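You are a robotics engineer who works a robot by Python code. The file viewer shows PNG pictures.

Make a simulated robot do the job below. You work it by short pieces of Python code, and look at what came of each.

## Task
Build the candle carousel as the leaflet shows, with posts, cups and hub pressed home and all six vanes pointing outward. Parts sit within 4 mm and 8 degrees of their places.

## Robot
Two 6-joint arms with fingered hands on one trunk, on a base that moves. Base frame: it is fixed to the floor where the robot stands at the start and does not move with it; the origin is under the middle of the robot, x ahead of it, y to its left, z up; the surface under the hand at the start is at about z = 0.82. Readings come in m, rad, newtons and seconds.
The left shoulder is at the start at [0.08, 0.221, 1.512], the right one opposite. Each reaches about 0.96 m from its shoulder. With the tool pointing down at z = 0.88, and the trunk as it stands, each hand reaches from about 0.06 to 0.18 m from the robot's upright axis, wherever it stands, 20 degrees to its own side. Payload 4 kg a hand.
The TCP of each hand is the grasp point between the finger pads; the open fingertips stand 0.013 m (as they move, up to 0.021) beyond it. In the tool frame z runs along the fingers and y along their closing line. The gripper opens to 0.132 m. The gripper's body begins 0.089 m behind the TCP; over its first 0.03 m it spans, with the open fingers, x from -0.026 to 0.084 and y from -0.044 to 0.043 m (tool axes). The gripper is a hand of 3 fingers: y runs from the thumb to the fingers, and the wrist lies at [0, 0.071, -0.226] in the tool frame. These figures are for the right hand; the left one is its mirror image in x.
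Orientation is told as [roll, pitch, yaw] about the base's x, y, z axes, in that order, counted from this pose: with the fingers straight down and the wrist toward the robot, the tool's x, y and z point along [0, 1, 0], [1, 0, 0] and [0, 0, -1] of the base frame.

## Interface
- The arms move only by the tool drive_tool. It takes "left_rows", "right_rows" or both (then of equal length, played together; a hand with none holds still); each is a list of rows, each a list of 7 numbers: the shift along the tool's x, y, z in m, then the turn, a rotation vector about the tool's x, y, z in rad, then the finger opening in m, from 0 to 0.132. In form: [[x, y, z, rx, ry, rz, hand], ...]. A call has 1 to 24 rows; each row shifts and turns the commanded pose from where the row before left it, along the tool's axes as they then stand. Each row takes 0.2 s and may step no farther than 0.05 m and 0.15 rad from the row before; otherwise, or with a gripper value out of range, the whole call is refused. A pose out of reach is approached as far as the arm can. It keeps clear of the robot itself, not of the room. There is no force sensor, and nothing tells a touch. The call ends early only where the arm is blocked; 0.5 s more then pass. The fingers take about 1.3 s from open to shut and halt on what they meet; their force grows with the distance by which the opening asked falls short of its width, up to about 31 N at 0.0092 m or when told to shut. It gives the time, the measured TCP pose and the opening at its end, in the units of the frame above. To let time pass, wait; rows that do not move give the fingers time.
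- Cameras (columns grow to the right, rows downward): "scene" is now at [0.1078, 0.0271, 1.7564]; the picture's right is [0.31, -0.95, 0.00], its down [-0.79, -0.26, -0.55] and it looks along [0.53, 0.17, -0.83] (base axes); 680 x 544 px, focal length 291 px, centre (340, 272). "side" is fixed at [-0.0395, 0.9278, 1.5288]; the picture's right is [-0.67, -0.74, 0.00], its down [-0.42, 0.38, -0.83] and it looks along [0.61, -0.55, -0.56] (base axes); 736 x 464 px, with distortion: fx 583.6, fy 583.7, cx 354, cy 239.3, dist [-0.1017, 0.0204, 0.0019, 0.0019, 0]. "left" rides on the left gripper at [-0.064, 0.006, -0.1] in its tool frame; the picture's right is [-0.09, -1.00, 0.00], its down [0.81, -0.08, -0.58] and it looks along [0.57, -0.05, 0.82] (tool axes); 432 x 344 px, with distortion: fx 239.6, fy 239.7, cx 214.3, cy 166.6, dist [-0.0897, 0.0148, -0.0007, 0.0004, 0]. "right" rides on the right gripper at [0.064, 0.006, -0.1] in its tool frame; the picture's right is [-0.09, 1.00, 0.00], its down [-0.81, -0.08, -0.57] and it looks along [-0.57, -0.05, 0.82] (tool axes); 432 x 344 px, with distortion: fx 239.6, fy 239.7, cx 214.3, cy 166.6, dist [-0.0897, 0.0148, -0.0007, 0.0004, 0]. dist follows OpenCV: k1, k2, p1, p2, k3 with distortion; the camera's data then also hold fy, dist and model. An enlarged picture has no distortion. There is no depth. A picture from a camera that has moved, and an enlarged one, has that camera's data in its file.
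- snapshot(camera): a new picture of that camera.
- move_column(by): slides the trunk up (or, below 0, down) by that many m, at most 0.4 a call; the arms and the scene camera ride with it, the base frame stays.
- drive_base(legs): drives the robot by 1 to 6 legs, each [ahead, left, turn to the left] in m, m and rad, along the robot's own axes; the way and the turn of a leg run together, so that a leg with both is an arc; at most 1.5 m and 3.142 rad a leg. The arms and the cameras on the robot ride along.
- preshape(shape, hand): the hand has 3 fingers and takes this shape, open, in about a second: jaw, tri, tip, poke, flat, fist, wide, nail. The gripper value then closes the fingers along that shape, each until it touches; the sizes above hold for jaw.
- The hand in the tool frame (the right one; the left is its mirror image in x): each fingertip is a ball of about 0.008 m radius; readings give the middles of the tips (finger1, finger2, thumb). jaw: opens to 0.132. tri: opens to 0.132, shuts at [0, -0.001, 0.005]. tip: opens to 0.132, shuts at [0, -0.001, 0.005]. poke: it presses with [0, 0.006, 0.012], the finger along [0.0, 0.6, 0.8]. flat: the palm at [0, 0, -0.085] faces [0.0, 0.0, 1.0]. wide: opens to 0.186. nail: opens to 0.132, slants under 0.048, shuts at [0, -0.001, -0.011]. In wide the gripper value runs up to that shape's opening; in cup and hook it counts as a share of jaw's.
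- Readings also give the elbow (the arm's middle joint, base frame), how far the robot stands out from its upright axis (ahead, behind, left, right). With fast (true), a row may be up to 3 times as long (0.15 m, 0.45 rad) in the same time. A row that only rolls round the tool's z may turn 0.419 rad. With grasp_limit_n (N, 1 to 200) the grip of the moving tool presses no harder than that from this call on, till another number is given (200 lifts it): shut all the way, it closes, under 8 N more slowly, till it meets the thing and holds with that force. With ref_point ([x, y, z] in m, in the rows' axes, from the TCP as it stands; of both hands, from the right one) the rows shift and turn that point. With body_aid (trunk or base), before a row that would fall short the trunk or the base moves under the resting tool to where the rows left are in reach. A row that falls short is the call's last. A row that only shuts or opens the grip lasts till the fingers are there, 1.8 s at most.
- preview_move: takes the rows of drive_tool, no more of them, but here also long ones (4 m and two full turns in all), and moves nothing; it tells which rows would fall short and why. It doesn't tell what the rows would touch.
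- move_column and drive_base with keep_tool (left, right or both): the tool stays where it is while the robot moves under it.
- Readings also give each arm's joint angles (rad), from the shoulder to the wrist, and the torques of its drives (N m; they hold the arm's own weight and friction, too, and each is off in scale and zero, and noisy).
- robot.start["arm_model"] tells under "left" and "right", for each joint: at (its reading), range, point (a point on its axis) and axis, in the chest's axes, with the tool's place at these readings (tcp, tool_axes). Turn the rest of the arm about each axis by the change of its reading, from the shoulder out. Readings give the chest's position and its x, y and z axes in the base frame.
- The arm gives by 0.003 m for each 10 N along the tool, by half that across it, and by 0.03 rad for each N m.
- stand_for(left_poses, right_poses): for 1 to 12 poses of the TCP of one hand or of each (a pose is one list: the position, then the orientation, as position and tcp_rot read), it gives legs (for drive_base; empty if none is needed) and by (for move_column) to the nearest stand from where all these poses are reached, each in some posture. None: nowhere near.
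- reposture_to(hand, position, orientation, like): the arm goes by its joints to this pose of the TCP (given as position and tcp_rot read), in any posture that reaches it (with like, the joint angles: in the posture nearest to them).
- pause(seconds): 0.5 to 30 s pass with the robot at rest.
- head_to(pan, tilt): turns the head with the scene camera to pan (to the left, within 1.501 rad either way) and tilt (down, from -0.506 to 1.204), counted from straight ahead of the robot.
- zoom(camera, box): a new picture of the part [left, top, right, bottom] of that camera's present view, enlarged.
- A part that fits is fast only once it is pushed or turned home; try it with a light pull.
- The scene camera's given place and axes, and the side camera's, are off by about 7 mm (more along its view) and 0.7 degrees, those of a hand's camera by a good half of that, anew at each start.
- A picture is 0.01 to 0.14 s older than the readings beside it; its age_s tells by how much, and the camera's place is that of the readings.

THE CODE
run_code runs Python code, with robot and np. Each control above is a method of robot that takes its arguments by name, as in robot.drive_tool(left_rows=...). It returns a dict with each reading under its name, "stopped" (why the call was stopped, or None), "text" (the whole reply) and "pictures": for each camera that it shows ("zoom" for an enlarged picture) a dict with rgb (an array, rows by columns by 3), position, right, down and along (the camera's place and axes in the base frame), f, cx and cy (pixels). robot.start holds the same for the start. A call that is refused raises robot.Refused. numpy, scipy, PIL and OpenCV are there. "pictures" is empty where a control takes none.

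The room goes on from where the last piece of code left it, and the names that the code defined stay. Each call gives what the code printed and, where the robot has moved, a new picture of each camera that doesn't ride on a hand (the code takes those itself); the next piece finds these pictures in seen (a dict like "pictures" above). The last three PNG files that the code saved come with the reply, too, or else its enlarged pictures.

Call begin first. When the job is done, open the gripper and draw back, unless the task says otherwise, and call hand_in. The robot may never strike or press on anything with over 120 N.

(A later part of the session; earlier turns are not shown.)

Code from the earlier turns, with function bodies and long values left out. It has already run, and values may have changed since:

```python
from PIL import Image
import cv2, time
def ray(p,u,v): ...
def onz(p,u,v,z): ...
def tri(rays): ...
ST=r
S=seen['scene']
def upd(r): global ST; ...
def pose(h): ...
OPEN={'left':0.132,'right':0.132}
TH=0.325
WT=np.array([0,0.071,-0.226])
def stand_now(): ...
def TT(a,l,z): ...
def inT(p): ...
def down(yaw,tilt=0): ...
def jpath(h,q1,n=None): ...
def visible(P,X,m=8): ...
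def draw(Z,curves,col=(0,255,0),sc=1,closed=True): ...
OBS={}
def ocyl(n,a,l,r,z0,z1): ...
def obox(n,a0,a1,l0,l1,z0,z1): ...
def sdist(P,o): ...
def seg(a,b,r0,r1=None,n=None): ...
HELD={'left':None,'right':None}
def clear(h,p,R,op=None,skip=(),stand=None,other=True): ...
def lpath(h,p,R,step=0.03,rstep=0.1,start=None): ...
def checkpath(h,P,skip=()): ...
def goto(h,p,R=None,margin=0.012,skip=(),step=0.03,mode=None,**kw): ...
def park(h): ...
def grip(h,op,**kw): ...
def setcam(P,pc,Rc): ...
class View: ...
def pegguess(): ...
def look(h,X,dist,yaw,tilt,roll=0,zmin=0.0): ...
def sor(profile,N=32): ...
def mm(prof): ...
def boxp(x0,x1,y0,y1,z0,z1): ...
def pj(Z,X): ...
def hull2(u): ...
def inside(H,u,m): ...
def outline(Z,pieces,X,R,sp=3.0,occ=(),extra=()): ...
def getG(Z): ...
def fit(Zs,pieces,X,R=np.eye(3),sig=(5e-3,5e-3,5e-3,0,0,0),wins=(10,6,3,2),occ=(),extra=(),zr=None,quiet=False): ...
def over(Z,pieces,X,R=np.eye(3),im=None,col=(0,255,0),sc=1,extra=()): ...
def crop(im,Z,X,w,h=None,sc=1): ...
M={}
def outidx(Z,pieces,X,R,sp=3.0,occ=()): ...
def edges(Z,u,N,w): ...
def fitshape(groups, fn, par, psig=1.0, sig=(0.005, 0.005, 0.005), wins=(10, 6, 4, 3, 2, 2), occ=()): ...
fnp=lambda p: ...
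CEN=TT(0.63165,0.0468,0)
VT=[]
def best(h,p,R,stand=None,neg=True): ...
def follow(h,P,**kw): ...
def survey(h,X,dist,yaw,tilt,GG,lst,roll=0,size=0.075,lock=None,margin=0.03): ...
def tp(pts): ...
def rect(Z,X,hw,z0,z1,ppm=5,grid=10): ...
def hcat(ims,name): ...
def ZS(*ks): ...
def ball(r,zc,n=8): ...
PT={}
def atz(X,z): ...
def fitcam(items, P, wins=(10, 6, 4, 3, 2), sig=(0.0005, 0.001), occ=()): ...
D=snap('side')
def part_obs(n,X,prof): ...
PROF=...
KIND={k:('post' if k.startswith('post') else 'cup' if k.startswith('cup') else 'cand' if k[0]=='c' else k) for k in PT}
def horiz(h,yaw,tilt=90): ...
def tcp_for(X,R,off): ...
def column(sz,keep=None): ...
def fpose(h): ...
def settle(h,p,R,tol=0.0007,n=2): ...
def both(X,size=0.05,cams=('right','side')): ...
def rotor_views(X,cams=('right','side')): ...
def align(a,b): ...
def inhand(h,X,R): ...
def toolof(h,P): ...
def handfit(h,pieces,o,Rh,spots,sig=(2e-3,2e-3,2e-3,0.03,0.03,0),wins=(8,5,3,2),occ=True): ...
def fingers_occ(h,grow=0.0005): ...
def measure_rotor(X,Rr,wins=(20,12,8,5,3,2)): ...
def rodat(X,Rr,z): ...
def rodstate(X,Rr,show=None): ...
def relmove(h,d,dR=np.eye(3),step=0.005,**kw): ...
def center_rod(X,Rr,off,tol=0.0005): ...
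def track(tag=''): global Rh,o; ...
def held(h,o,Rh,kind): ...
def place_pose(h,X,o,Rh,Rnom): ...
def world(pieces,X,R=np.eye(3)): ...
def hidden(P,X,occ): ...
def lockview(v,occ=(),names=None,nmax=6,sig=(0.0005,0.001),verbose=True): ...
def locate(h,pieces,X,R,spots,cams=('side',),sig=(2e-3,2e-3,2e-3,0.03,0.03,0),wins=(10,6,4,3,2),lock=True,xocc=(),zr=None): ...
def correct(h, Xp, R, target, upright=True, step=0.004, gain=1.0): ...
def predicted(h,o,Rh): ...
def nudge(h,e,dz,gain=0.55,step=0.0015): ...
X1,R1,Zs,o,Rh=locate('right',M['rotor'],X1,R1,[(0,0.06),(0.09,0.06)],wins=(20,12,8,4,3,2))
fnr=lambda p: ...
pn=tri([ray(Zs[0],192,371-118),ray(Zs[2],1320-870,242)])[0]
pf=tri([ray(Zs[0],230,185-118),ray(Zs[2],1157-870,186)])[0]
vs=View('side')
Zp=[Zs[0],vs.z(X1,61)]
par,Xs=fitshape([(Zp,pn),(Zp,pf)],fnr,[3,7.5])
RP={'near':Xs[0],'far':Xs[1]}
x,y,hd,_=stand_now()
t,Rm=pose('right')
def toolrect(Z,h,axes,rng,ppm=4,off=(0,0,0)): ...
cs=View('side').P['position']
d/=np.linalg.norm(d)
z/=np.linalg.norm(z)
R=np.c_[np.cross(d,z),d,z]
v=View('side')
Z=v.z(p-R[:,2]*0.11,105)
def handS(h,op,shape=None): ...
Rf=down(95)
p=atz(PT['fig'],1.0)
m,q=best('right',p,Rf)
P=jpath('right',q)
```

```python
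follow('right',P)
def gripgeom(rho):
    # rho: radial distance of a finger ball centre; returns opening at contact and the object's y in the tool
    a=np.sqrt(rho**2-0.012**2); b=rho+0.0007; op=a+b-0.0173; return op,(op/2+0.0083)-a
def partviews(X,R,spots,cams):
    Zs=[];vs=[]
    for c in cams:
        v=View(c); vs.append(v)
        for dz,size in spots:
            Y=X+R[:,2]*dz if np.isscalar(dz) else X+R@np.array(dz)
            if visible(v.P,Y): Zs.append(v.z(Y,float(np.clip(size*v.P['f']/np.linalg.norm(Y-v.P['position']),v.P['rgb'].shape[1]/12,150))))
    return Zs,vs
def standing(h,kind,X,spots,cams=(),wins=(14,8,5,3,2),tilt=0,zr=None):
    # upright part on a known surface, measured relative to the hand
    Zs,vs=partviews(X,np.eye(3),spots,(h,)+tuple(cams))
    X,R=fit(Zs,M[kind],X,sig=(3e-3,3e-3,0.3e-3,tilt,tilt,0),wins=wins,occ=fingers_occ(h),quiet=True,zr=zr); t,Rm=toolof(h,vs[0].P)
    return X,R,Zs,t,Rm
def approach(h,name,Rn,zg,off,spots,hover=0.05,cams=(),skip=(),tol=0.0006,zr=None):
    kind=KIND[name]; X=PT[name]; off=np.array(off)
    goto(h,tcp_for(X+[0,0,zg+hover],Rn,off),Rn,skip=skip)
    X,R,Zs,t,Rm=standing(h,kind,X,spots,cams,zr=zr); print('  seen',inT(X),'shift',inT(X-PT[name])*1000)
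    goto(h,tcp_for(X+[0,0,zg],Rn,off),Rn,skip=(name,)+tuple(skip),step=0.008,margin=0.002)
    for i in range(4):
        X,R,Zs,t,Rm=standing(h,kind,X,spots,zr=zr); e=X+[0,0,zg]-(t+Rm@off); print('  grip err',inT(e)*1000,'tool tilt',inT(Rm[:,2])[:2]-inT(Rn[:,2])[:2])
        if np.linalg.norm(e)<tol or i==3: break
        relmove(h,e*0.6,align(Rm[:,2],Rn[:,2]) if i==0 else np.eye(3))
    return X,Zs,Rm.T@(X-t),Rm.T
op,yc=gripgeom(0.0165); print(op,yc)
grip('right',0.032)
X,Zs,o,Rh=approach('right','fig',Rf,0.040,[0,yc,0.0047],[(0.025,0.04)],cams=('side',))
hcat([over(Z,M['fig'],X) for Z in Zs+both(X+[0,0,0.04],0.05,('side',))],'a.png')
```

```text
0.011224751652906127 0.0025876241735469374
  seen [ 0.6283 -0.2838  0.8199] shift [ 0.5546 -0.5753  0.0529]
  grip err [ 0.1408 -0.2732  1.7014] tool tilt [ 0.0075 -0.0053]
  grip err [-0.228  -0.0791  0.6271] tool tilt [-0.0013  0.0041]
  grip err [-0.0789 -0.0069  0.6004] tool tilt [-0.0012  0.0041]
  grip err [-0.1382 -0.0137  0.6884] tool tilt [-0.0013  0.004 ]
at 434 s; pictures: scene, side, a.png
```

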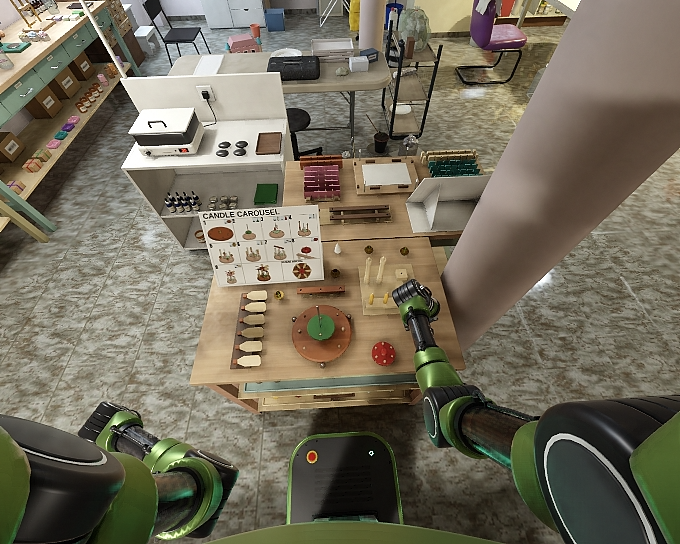

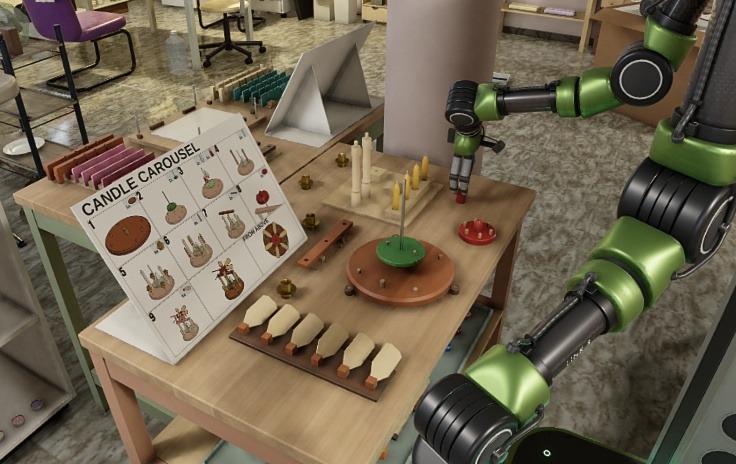

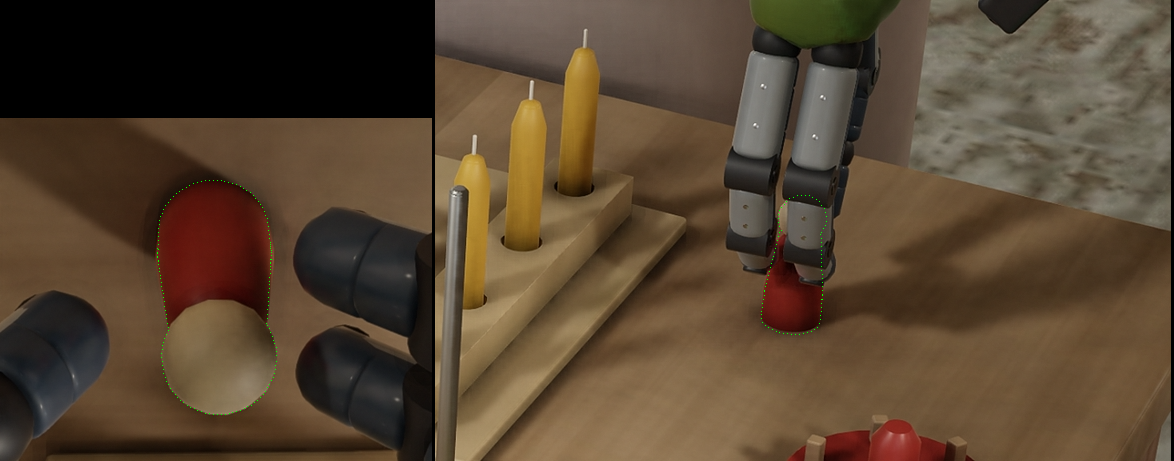

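```python
def hf(h,kind,o,Rh,spots,tag='',wins=(16,10,6,4,3,2),sig=(3e-3,3e-3,3e-3,0.06,0.06,0)):
    o,Rh,Zs,X,R=handfit(h,M[kind],o,Rh,spots,sig=sig,wins=wins); print(tag,'o',(o*1000).round(2),'axis',Rh[:,2].round(3),'op',ST[h+'_opening'],'world',inT(X),inT(R[:,2])[:2]); return o,Rh,Zs,X,R
sp=[(0.025,0.04)]; ims=[]
grip('right',0.017); upd(robot.pause(seconds=0.5)); o,Rh,Zs,X,R=hf('right','fig',o,Rh,sp,'near'); ims.append(over(Zs[0],M['fig'],X,R))
grip('right',0.0075,grasp_limit_n=8); upd(robot.pause(seconds=0.5)); o,Rh,Zs,X,R=hf('right','fig',o,Rh,sp,'closed'); ims.append(over(Zs[0],M['fig'],X,R))
relmove('right',[0,0,0.006],step=0.003); upd(robot.pause(seconds=1)); o,Rh,Zs,X,R=hf('right','fig',o,Rh,sp,'lifted'); ims.append(over(Zs[0],M['fig'],X,R))
Z=both(X+[0,0,0.03],0.05,('side',))[0]; ims.append(crop(over(Z,M['fig'],X,R),Z,X+[0,0,0.03],343)); hcat(ims,'a.png'); print(ST['right_fingertips'])
```

```text
near o [ 0.14  2.24 44.4 ] axis [ 0.008  0.005 -1.   ] op 0.0172 world [ 0.627  -0.2838  0.8195] [-0.0067  0.    ]
closed o [ 2.46 -0.98 40.84] axis [-0.013  0.072 -0.997] op 0.0097 world [ 0.625  -0.2872  0.823 ] [0.0076 0.0689]
lifted o [ 2.24 -1.27 41.52] axis [-0.024  0.074 -0.997] op 0.0094 world [ 0.6253 -0.289   0.8299] [0.0188 0.0741]
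[[0.0121, 0.0111, 0.004], [-0.0111, 0.0104, 0.0032], [-0.0004, -0.0096, 0.0025]]
at 440 s; pictures: scene, side, a.png
```

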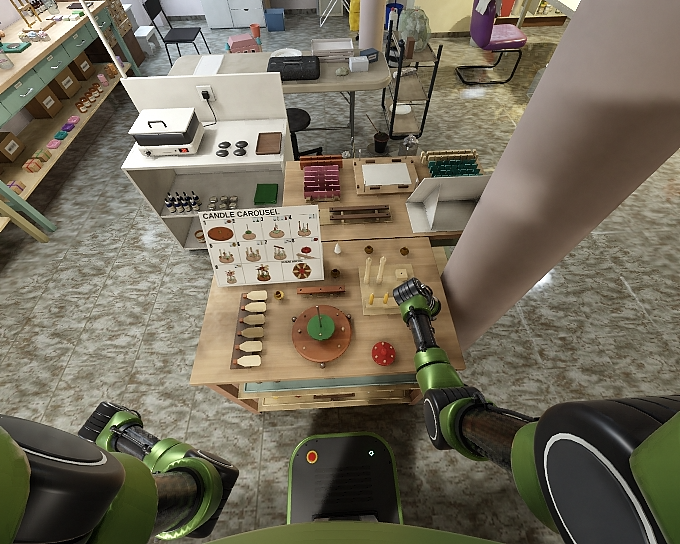

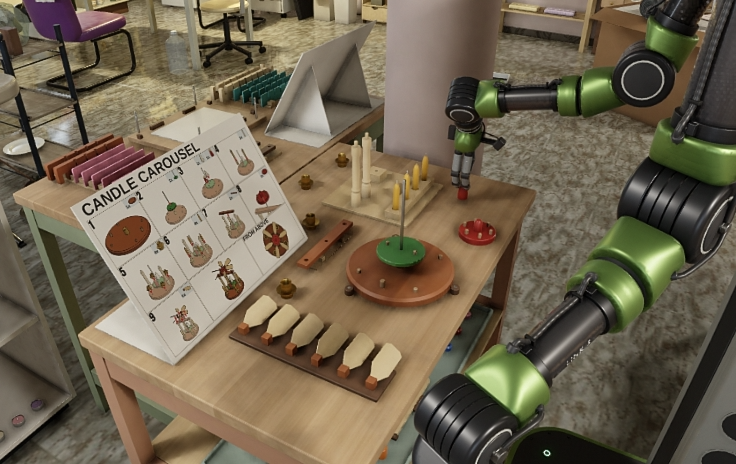

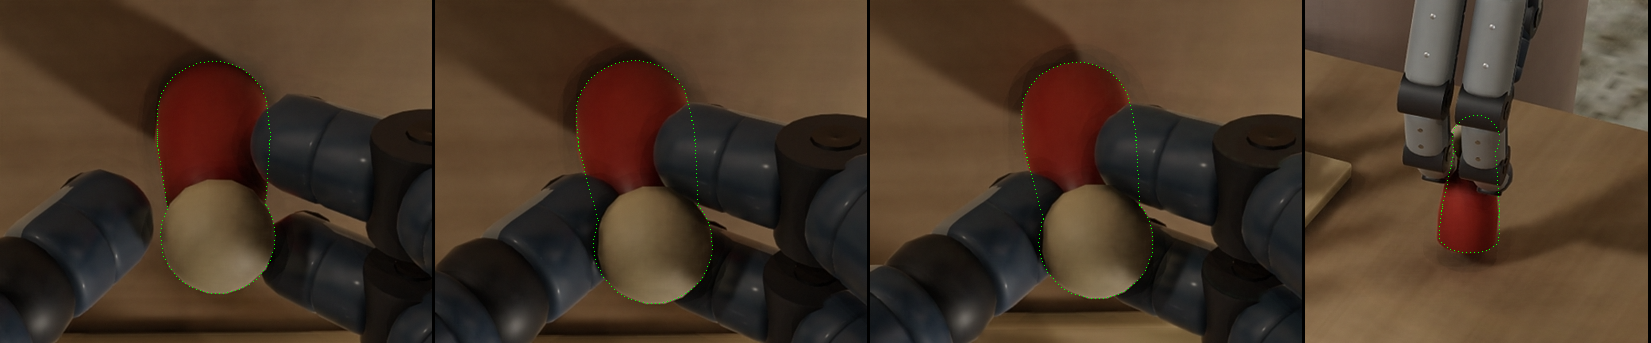

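```python
def place_pose(h,X,o,Rh,Rnom,ax=(0,0,1)):
    R=align(Rnom@Rh[:,2],ax)@Rnom; return np.array(X)-R@o,R
part_obs('fig',None,None); held('right',o,Rh,'fig')
relmove('right',[0,0,0.03],step=0.01)
rad=RP['near']-PT['rotor']; rad[2]=0; rad/=np.linalg.norm(rad); axd=np.array([0,0,1])+rad*np.tan(np.radians(2.5)); axd/=np.linalg.norm(axd)
Rn=down(92)
for X,stp in [(TT(0.6,-0.25,0.90),0.02),(RP['near']+rad*0.04+[0,0,0.014],0.025)]:
    p,R=place_pose('right',X,o,Rh,Rn,axd); print(best('right',p,R)[0],clear('right',p,R)); goto('right',p,R,step=stp)
o,Rh,Zs,X,R=hf('right','fig',o,Rh,sp,'carried')
for dz in (0.004,-0.004,-0.008):
    p,R=place_pose('right',RP['near']+[0,0,dz],o,Rh,Rn,axd); print(dz,best('right',p,R)[0],clear('right',p,R))
v=View('right'); hcat([draw(v.P,[[RP['near']],[RP['far']]],sc=1.35),both(X+[0,0,0.06],0.13,('side',))[0]['rgb']],'a.png')
```

```text
0.40804536222265514 [(0.0553, 'hub'), (0.0752, 'table'), (0.108, 'c3#0')]
0.09777841385087971 [(0.025, 'rotor#0'), (0.0357, 'rotor#1'), (0.0551, 'base')]
carried o [ 2.79  0.07 39.4 ] axis [ 0.02   0.044 -0.999] op 0.0079 world [0.5628 0.0526 0.9067] [-0.0921 -0.0253]
0.004 0.174875493184812 [(0.0021, 'rotor#1'), (0.0048, 'rotor#0'), (0.0252, 'bush')]
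-0.004 0.19874564115087856 [(-0.0032, 'rotor#0'), (-0.0029, 'rotor#1'), (0.0186, 'bush')]
-0.008 0.21096526665609772 [(-0.0072, 'rotor#0'), (-0.0045, 'rotor#1'), (0.0156, 'bush')]
at 444 s; pictures: scene, side, a.png
```

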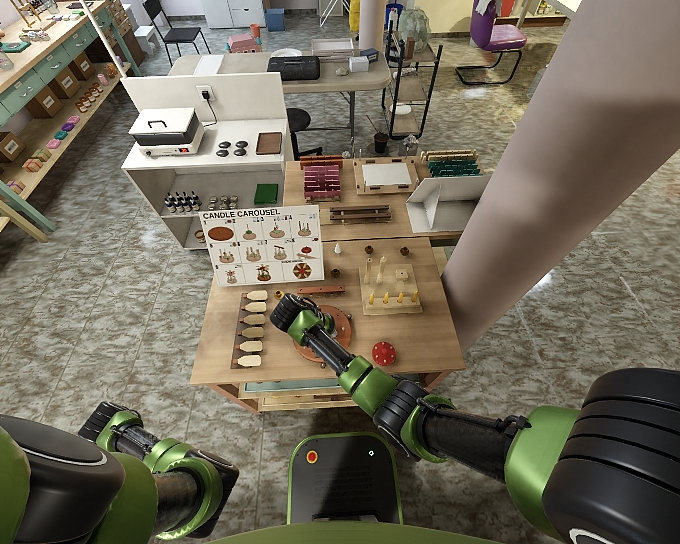

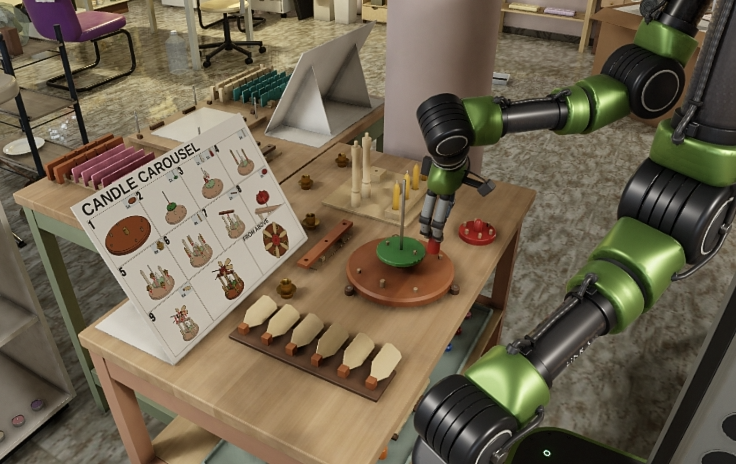

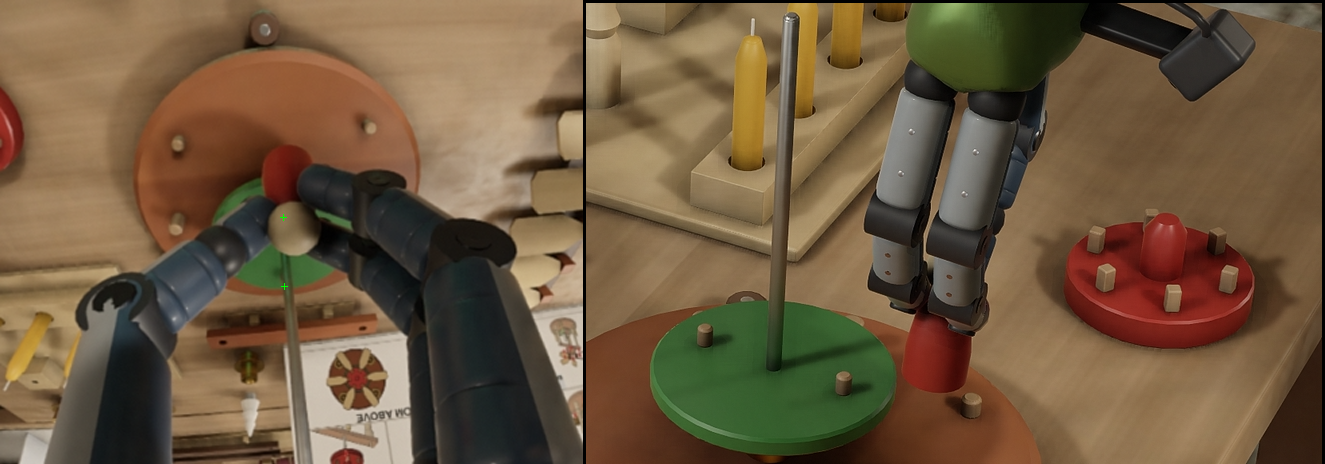

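```python
XOCC=world(M['rotor'],PT['rotor'])
X,R,Zs,o,Rh=locate('right',M['fig'],X,R,sp,sig=(3e-3,3e-3,3e-3,0.06,0.06,0),wins=(14,8,5,3,2)); print(o*1000,Rh[:,2],ST['right_fingertips'])
hcat([over(Z,M['fig'],X,R) for Z in Zs],'a.png')
upd(robot.pause(seconds=3))
X,R,Zs,o,Rh=locate('right',M['fig'],X,R,sp,sig=(3e-3,3e-3,3e-3,0.06,0.06,0),wins=(14,8,5,3,2)); print(o*1000,Rh[:,2],ST['right_fingertips'])
```

```text
lock right ['pR', 'cNL', 'cNR', 's3'] [ 0.7 -0.5  0.3 -3.7 -0.7 -0.8] med 0.19
  fit [0.5662 0.0513 0.9085] axis [ 0.0704  0.1046 -0.992 ] n [76, 68] med px 0.41
[ 0.241  -0.3759 38.3818] [0.0027 0.0379 0.9993] [[0.0121, 0.0126, 0.0048], [-0.0118, 0.011, 0.0049], [0.0004, -0.0109, 0.0043]]
  lock right ['pR', 'cNL', 'cNR', 's3'] [ 0.3 -0.2  0.3 -4.1  0.2 -0.6] med 0.19
  fit [0.5648 0.0497 0.9117] axis [ 0.1652  0.1512 -0.9746] n [72, 79] med px 0.47
[ 1.2056 -1.9177 35.0303] [-0.0951  0.0796  0.9923] [[0.0121, 0.0126, 0.0048], [-0.0124, 0.0107, 0.0049], [0.0004, -0.0109, 0.0043]]
at 447 s; pictures: scene, side, a.png
```

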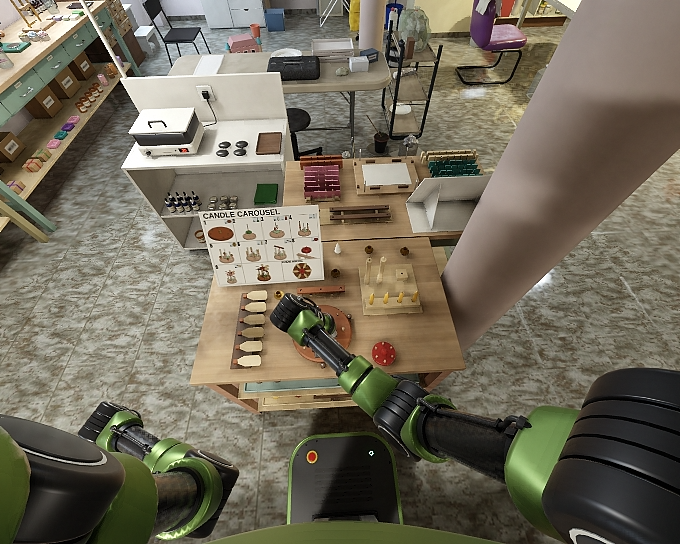

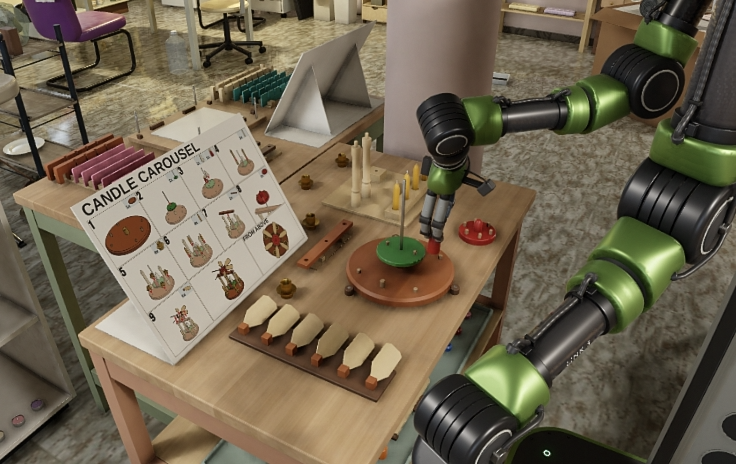

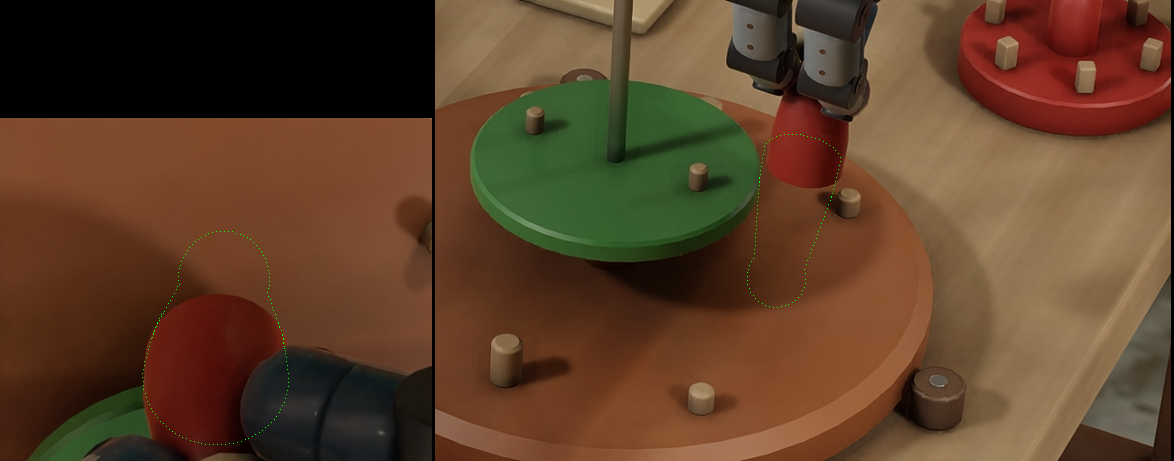

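```python
class Held:
    def __init__(s,h,kind,o,Rh,spots,yaw=0): s.h,s.kind,s.o,s.Rh,s.spots=h,kind,np.array(o),np.array(Rh),spots; s.yaw=yaw; s.xocc=(); s.cams=('side',); s.zr=None
    def register(s):
        if s.kind in PROF: held(s.h,s.o,s.Rh,s.kind)
    def see(s,tag='',cams=None,lock=True,wins=(12,8,5,3,2),X0=None):
        X,R=predicted(s.h,s.o,s.Rh) if X0 is None else X0; h=s.h; fo=fingers_occ(h); Zs=[]; cams=s.cams if cams is None else cams; s.locks=[]
        for c in (h,)+tuple(cams):
            v=View(c)
            if c!='side' and lock: s.locks+=lockview(v,fo+world(M[s.kind],X,R)+list(s.xocc),sig=(0.0005,0.001) if c!='scene' else (0.002,0.003),nmax=4,verbose=False)
            if c==h: vh=v; t,Rm=toolof(h,v.P); X,R=(t+Rm@s.o,Rm@s.Rh) if X0 is None else X0
            for dz,size in s.spots:
                Y=X+R[:,2]*dz if np.isscalar(dz) else X+R@np.array(dz)
                if visible(v.P,Y): Zs.append(v.z(Y,float(np.clip(size*v.P['f']/np.linalg.norm(Y-v.P['position']),v.P['rgb'].shape[1]/12,150))))
        X,R=fit(Zs,M[s.kind],X,R,sig=(3e-3,3e-3,3e-3,0.06,0.06,s.yaw),wins=wins,occ=fo,quiet=True,zr=s.zr)
        s.X,s.R,s.Zs,s.t,s.Rm=X,R,Zs,t,Rm; s.o,s.Rh=Rm.T@(X-t),Rm.T@R; s.register()
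        print(f'{tag:8s} t={ST["time_s"]} part',inT(X),'tilt',np.degrees(inT(R[:,2])[:2]).round(1),'| in hand',(s.o*1000).round(1),s.Rh[:,2].round(3),'op',ST[h+'_opening'],'locks',len(s.locks))
        return X,R
    def pics(s,w=343):
        out=[]
        for Z in s.Zs:
            im=over(Z,M[s.kind],s.X,s.R); H_,W_=im.shape[:2]
            out.append(im if W_<500 else im[max(0,H_//2-w//2):H_//2+w//2+1,W_//2-216:W_//2+216])
        return out
    def to(s,X,Rnom,ax=(0,0,1),**kw):
        p,R=place_pose(s.h,X,s.o,s.Rh,Rnom,ax); return goto(s.h,p,R,**kw)
    def step(s,target,dz=0.0,gain=0.55,ax=None,stepsize=0.0015):
        e=s.X-np.array(target); d=-np.array([e[0],e[1],0])*gain+[0,0,dz]; dR=np.eye(3)
        if ax is not None: dR=align(s.R[:,2],ax); d=d+(dR@(s.t-s.X)-(s.t-s.X))
        relmove(s.h,d,dR,step=stepsize)
    def err(s,target): return inT(s.X-np.array(target))*1000
    def center(s,target,ax=(0,0,1),tol=0.45,n=6,ztol=0.8):
        for i in range(n):
            e=s.err(target); tl=np.degrees(np.linalg.norm(np.cross(s.R[:,2],ax)))
            if np.hypot(e[0],e[1])<tol and abs(e[2])<ztol and tl<1.0: break
            g=0.55 if np.hypot(e[0],e[1])<2.5 else 0.8
            s.step(target,-e[2]/1000*0.8,g,ax if tl>0.6 else None,stepsize=0.003); s.see('centre')
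        print('   err',s.err(target))
ax0=np.array([0.02,0.044,-0.999]); Hd=Held('right','fig',[0.0028,0,0.0394],align([0,0,-1],ax0)@down(92).T,sp); Hd.xocc=XOCC
Hd.see(); a=Hd.pics(); upd(robot.pause(seconds=3)); Hd.see(); hcat(a+Hd.pics(),'a.png')
```

```text
t=447.4 part [0.5645 0.0516 0.9046] tilt [-3.5 -1.3] | in hand [ 2.  -0.5 42.1] [-0.015  0.047 -0.999] op 0.0076 locks 4
         t=450.4 part [0.5644 0.0517 0.9047] tilt [-3.4 -1.3] | in hand [ 2.1 -0.4 42.1] [-0.017  0.046 -0.999] op 0.0076 locks 4
at 450 s; pictures: scene, side, a.png
```

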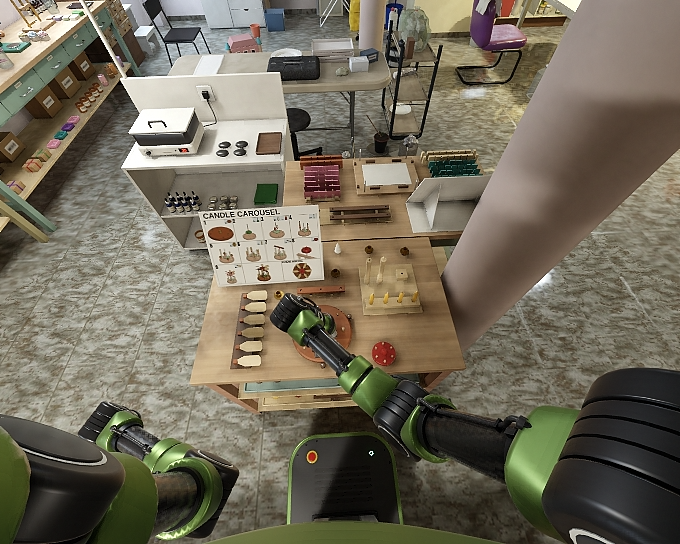

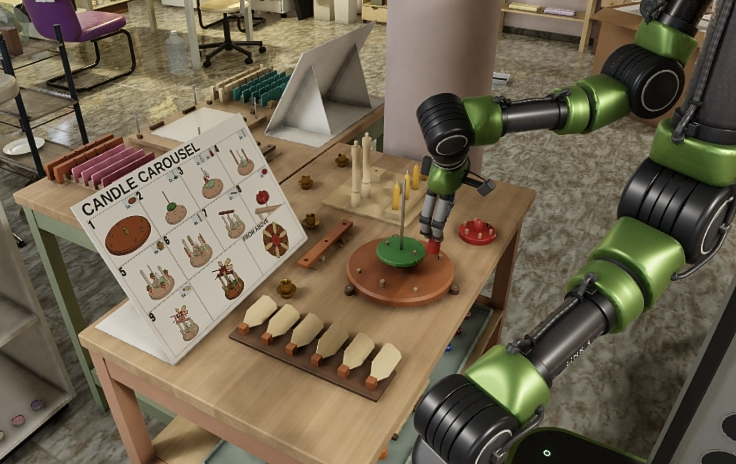

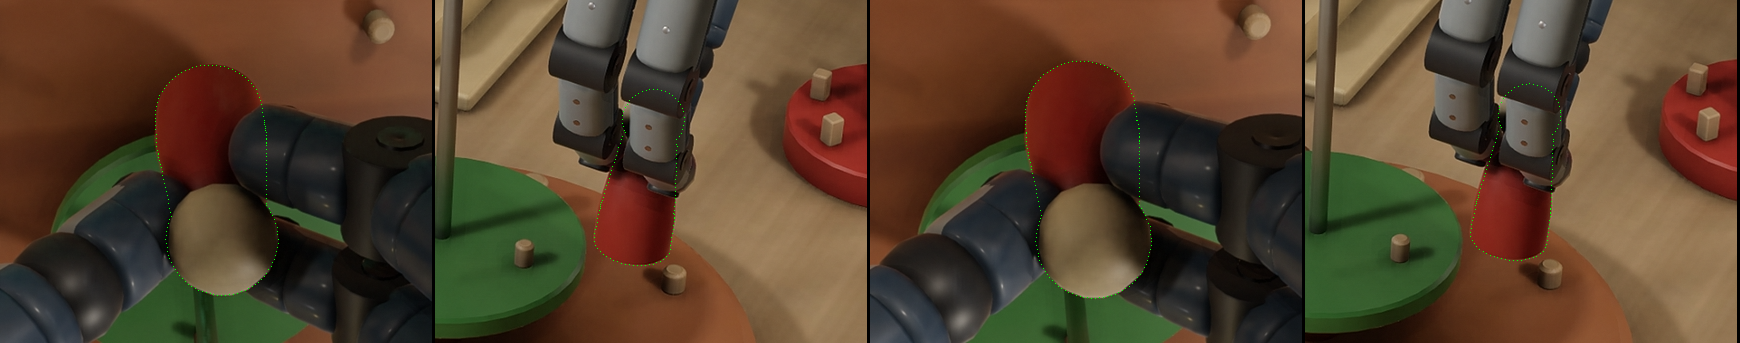

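```python
axd=np.array([0,0,1])+rad*np.tan(np.radians(3)); axd/=np.linalg.norm(axd)
Hd.to(RP['near']+rad*0.004+[0,0,0.006],Rn,axd,step=0.008,margin=0.0); Hd.see()
Hd.center(RP['near']+[0,0,0.002],axd)
hcat(Hd.pics()+[both(atz(CEN,1.02),0.05,('side',))[0]['rgb']],'a.png')
```

```text
t=451.8 part [0.5997 0.0471 0.8953] tilt [-2.8 -0.2] | in hand [ 2.2 -0.4 42. ] [-0.017  0.045 -0.999] op 0.0076 locks 4
centre   t=452.7 part [0.6011 0.0488 0.8927] tilt [-2.8  0.1] | in hand [ 2.3 -0.4 42. ] [-0.017  0.044 -0.999] op 0.0076 locks 4
centre   t=453.2 part [0.6009 0.0477 0.8924] tilt [-2.8 -0. ] | in hand [ 2.2 -0.4 42. ] [-0.016  0.044 -0.999] op 0.0076 locks 4
centre   t=453.7 part [0.6016 0.0478 0.8917] tilt [-2.9  0. ] | in hand [ 2.3 -0.4 41.8] [-0.015  0.044 -0.999] op 0.0076 locks 4
centre   t=453.9 part [0.6019 0.0478 0.8915] tilt [-2.7  0. ] | in hand [ 2.3 -0.4 42. ] [-0.018  0.044 -0.999] op 0.0076 locks 4
   err [-0.0251 -0.3385 -0.3682]
at 454 s; pictures: scene, side, a.png
```

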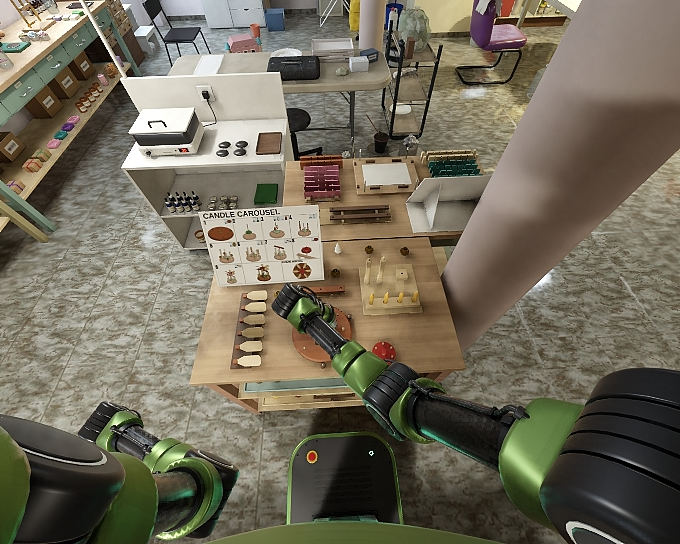

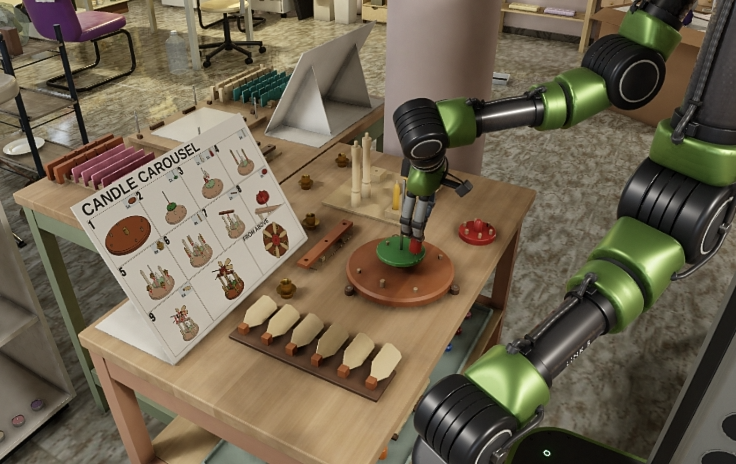

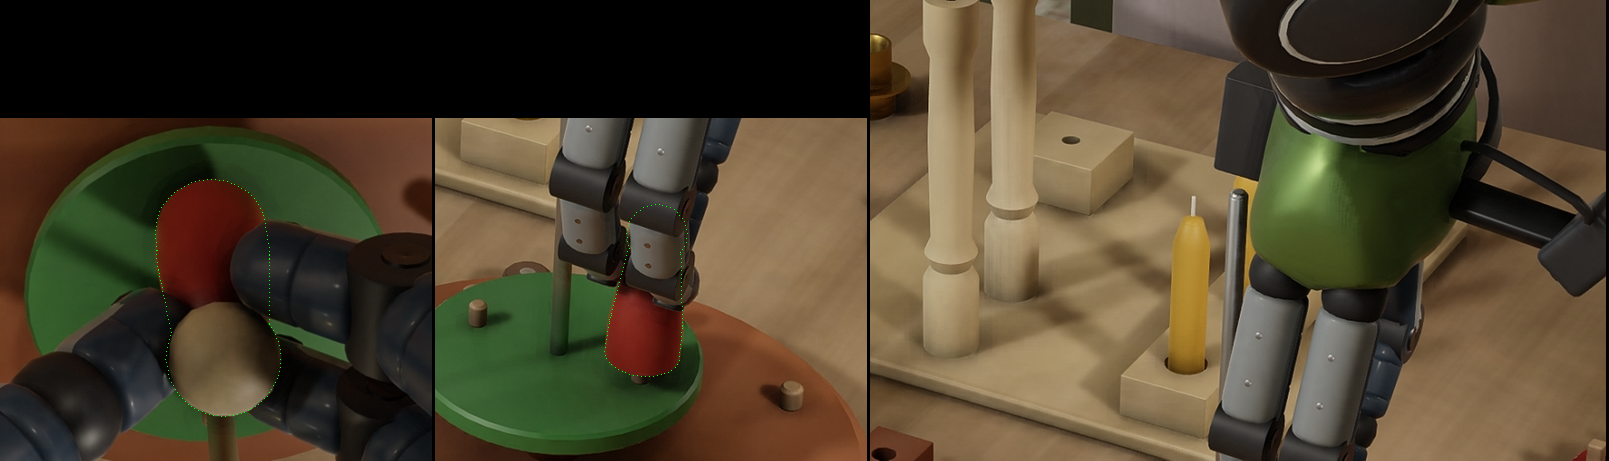

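```python
def descend(Hd,target,zend,dz=0.002,slip=0.0012,gain=0.55,nmax=14,maxerr=1.5):
    o0=Hd.o.copy(); up=Hd.Rh[:,2].copy()
    for i in range(nmax):
        rem=Hd.X[2]-zend
        if rem<0.0004: return 'there'
        Hd.step(target,-min(dz,rem+0.0002),gain); Hd.see('down'); e=Hd.err(target)
        if (Hd.o-o0)@up>slip: return 'slid'
        if np.hypot(e[0],e[1])>maxerr: return 'off'
    return 'max'
print(descend(Hd,RP['near'],RP['near'][2]-0.0045))
hcat(Hd.pics()+[both(atz(CEN,1.02),0.05,('side',))[0]['rgb']],'a.png')
```

```text
down     t=454.7 part [0.6016 0.0478 0.8903] tilt [-2.8  0. ] | in hand [ 2.4 -0.4 41.8] [-0.016  0.044 -0.999] op 0.0076 locks 4
down     t=455.4 part [0.6017 0.0479 0.8883] tilt [-2.6  0. ] | in hand [ 2.3 -0.3 42. ] [-0.02   0.045 -0.999] op 0.0076 locks 4
down     t=455.9 part [0.6016 0.0479 0.8867] tilt [-2.8 -0.1] | in hand [ 2.3 -0.4 41.9] [-0.018  0.044 -0.999] op 0.0076 locks 4
down     t=456.5 part [0.6013 0.0486 0.8848] tilt [-3.  0.] | in hand [ 2.4 -0.3 41.7] [-0.014  0.045 -0.999] op 0.0076 locks 4
there
at 456 s; pictures: scene, side, a.png
```

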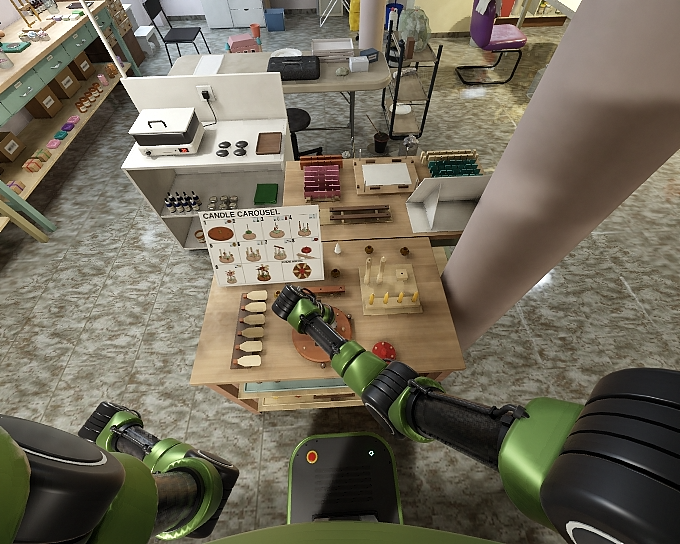

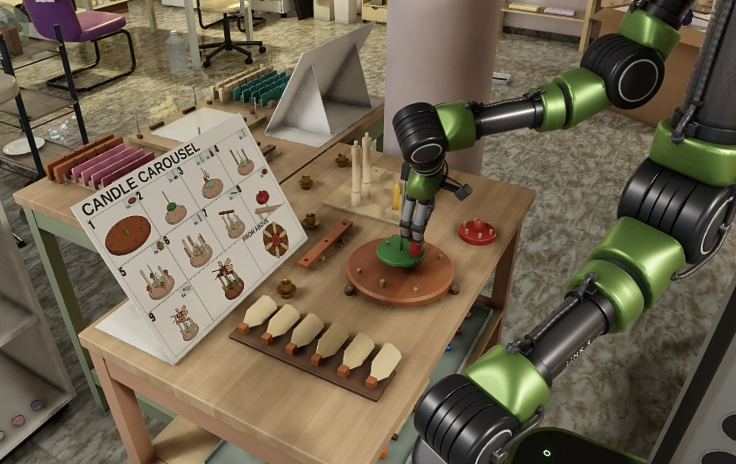

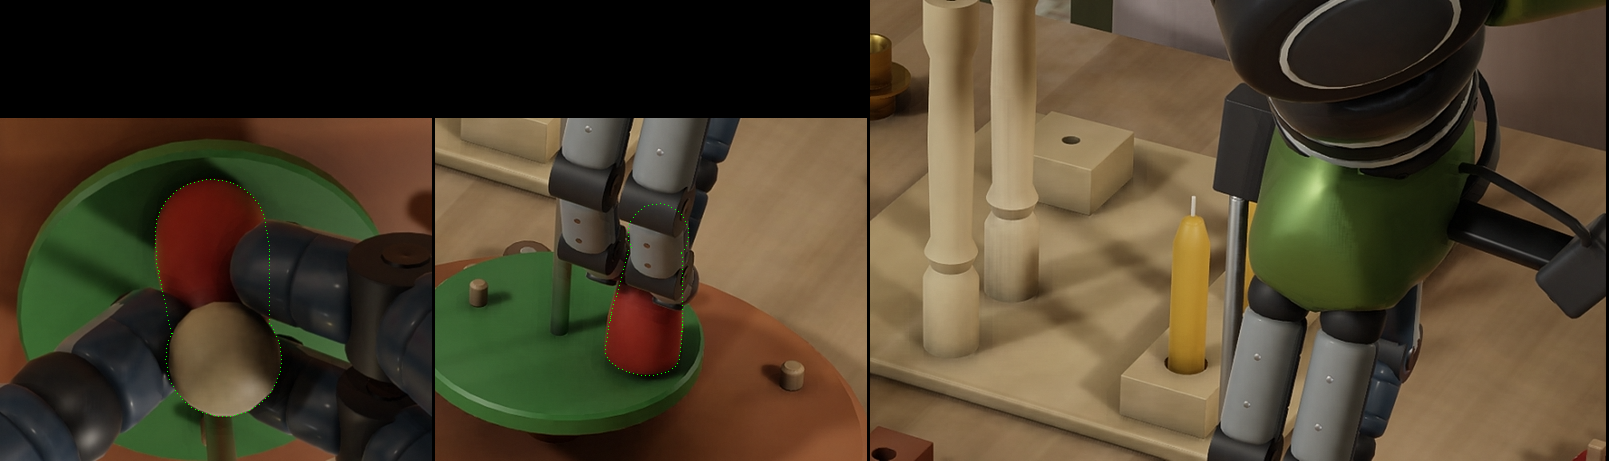

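```python
grip('right',0.03); HELD['right']=None; upd(robot.pause(seconds=1))
relmove('right',np.array([0,0,0.03])+rad*0.003,step=0.006); relmove('right',np.array([0,0,0.02])+rad*0.04,step=0.01)
def check(h,kind,X,spots,cams=('side',),sig=(3e-3,3e-3,3e-3,0.06,0.06,0),R=np.eye(3),xocc=()):
    X,R,Zs,_,_=locate(h,M[kind],X,R,spots,cams=cams,sig=sig,wins=(14,8,5,3,2),xocc=xocc)
    return X,R,[over(Z,M[kind],X,R) for Z in Zs]
X,R,ims=check('right','fig',atz(RP['near'],0.8822),sp); print('off seat',inT(X-atz(RP['near'],0.8822))*1000)
PT['fig']=X; part_obs('fig',X,PROF['fig'])
Z=both(PT['rotor'],0.05,('side',))[0]; RP['far'],_=fit([Z],M['r'],RP['far'],sig=(2e-3,2e-3,1e-4,0,0,0)); hcat(ims,'a.png')
```

```text
lock right ['pR', 'cNL', 'cNR', 's3'] [-0.1  0.4  0.1 -5.7 -0.2 -0.7] med 0.20
  fit [0.6002 0.0488 0.88  ] axis [-0.0526  0.0169  0.9985] n [217, 145] med px 0.50
off seat [-1.7123  0.6494 -2.2106]
  fit [0.661  0.0435 0.8898] axis [0. 0. 1.] n [34] med px 0.28
at 462 s; pictures: scene, side, a.png
```

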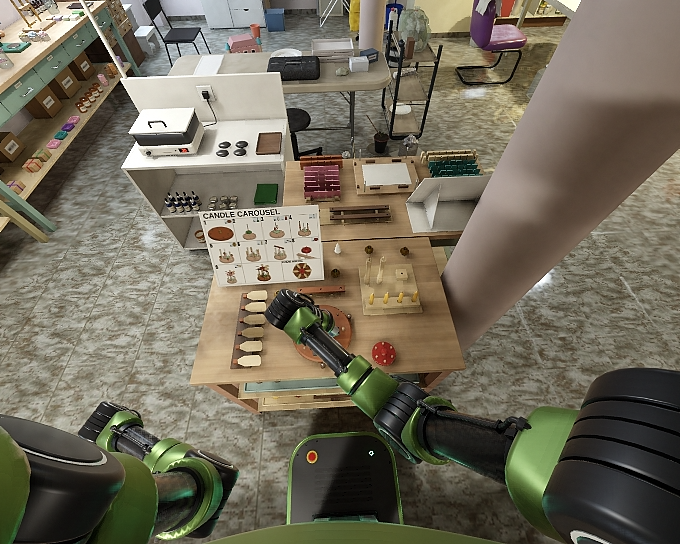

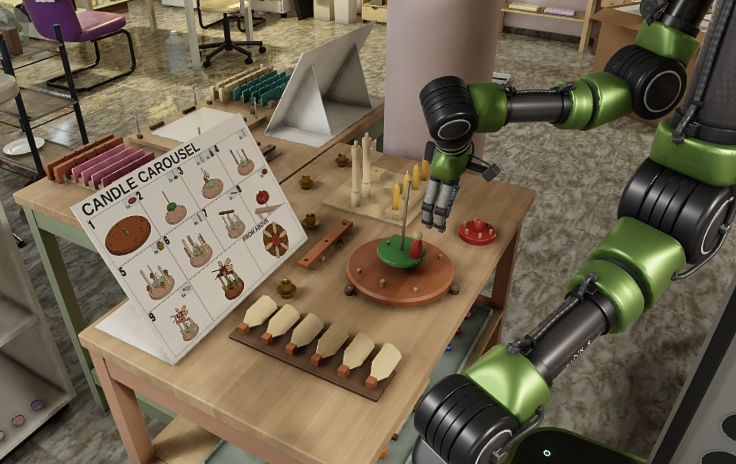

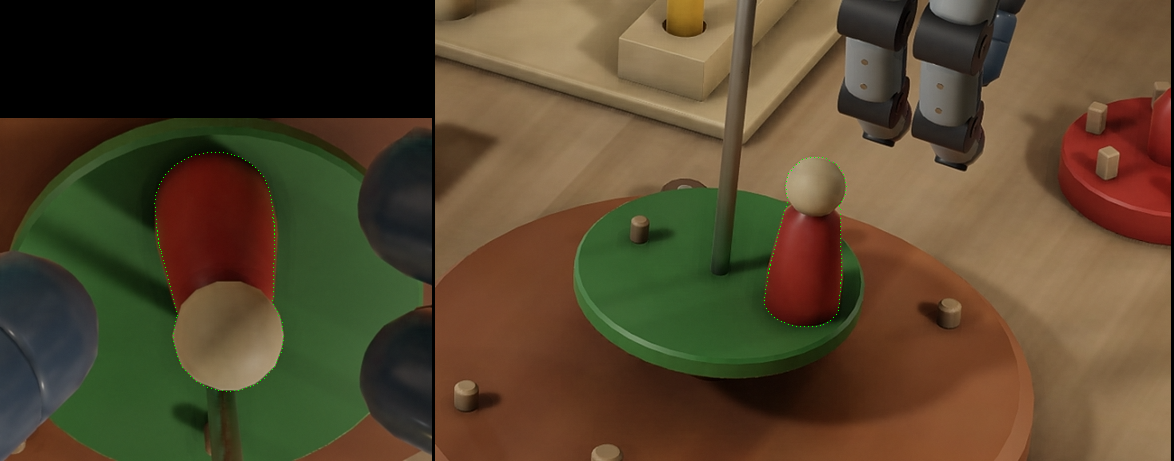

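```python
def measure_carousel(h):
    X,R,ims=check(h,'rotor',PT['rotor'],[(0,0.06),(0.11,0.06)],R=ROTR[0],sig=(2e-3,2e-3,1e-3,0.06,0.06,0))
    PT['rotor']=X; ROTR[0]=R
    for k in [k for k in OBS if k.startswith('rotor#')]: OBS.pop(k)
    a,l,z=inT(X); ocyl('rotor#0',a,l,0.047,z-0.01,z+0.002)
    for i in range(6):
        a,l,z=inT(X+R[:,2]*0.0252*(i+0.5)); ocyl(f'rotor#s{i}',a,l,0.0036,z-0.0126,z+0.0126)
    return ims
ROTR=[align([0,0,1],TT(-0.052,0.015,1))]
ims=measure_carousel('right'); hcat(ims[:3],'a.png')
for k in [k for k in OBS if k.startswith('leaf')]: OBS.pop(k)
P0=VT[1].P; print('leaflet foot corners',[inT(onz(P0,(u+0.5)/1.4-0.5,(v+0.5)/1.4-0.5,0.82)) for u,v in [(123,217),(106,101)]],inT(tri([ray(S,326,173),ray(D,240,116)])[0]),inT(onz(View('side').P,178,362,0.82)))
for i in range(10): obox('leaf%d'%i,0.838+0.017*i,1.02,0.035,0.46,0.82,0.82+0.026*(i+1))
for fa in (0.122,0.16,0.2):
    for sz in (1.58,1.45,1.3,1.2):
        st=(*TT(fa,0,0)[:2],TH,sz)
        print(fa,sz,'tree',[round(float(best('right',PT['tree']+[0,0,0.045],down(y),st)[0]),2) for y in(-100,-115,-130,-145)],'place',[round(float(best('right',RP['far']+[0,0,0.05],down(y,-3),st)[0]),2) for y in(-93,-105)],'cup3',[round(float(best('right',PT['cup3']+[0,0,0.03],down(y),st)[0]),2) for y in(-115,-130,-145)],'cup4',[round(float(best('right',PT['cup4']+[0,0,0.03],down(y),st)[0]),2) for y in(-115,-130,-145)])
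for y in (-90,-100,-115,-130,-145): print(y,clear('right',PT['tree']+[0,0,0.045],down(y),0.034,skip=('tree',),stand=(*TT(0.2,0,0)[:2],TH,1.25),other=False))
```

```text
lock right ['pR', 'cNL', 'cNR', 's3'] [-0.1  0.4  0.  -6.  -0.2 -0.7] med 0.20
  fit [0.6302 0.0471 0.8821] axis [-0.0481  0.0136  0.9988] n [315, 196, 434, 295] med px 0.25
leaflet foot corners [array([0.8571, 0.0388, 0.82  ]), array([1.0557, 0.0423, 0.82  ])] [1.0069 0.0352 1.0698] [0.8505 0.4423 0.82  ]
0.122 1.58 tree [-9.0, -9.0, -9.0, -9.0] place [0.77, 0.88] cup3 [-9.0, -9.0, -9.0] cup4 [-9.0, -9.0, -9.0]
0.122 1.45 tree [-9.0, -9.0, -9.0, -9.0] place [0.46, 0.57] cup3 [-9.0, -9.0, -9.0] cup4 [-9.0, -9.0, -9.0]
0.122 1.3 tree [-9.0, -9.0, -9.0, -9.0] place [0.16, 0.24] cup3 [-9.0, -9.0, -9.0] cup4 [-9.0, -9.0, -9.0]
0.122 1.2 tree [-9.0, -9.0, -9.0, -9.0] place [-0.02, 0.05] cup3 [-9.0, -9.0, -9.0] cup4 [-9.0, -9.0, -9.0]
0.16 1.58 tree [-9.0, -9.0, -9.0, -9.0] place [0.75, 0.86] cup3 [-9.0, -9.0, -9.0] cup4 [-9.0, -9.0, -9.0]
0.16 1.45 tree [-9.0, -9.0, -9.0, -9.0] place [0.45, 0.55] cup3 [-9.0, -9.0, -9.0] cup4 [-9.0, -9.0, -9.0]
0.16 1.3 tree [-9.0, -9.0, -9.0, -9.0] place [0.13, 0.21] cup3 [-9.0, -9.0, -9.0] cup4 [-9.0, -9.0, 0.36]
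0.16 1.2 tree [-9.0, -9.0, -9.0, 0.34] place [-0.06, 0.0] cup3 [-9.0, 0.51, 0.48] cup4 [-9.0, 0.55, 0.67]
0.2 1.58 tree [-9.0, -9.0, -9.0, -9.0] place [0.74, 0.07] cup3 [-9.0, -9.0, -9.0] cup4 [-9.0, -9.0, -9.0]
0.2 1.45 tree [-9.0, -9.0, -9.0, -9.0] place [0.44, 0.55] cup3 [-9.0, -9.0, -9.0] cup4 [-9.0, -9.0, -9.0]
0.2 1.3 tree [-9.0, -9.0, 0.51, 0.32] place [0.11, 0.19] cup3 [0.5, 0.7, 0.52] cup4 [0.5, 0.69, 0.73]
0.2 1.2 tree [0.36, 0.64, 0.53, 0.25] place [-0.09, -0.04] cup3 [0.51, 0.6, 0.42] cup4 [0.38, 0.48, 0.57]
-90 [(-0.0042, 'far'), (0.0023, 'leaf3'), (0.0023, 'leaf4')]
-100 [(-0.002, 'far'), (0.0031, 'leaf3'), (0.0031, 'leaf4')]
-115 [(0.0053, 'far'), (0.0068, 'leaf3'), (0.0068, 'leaf4')]
-130 [(0.0139, 'leaf3'), (0.0139, 'leaf4'), (0.0139, 'leaf5')]
-145 [(0.0132, 'leaf6'), (0.0132, 'leaf7'), (0.0132, 'leaf8')]
at 462 s; pictures: a.png
```

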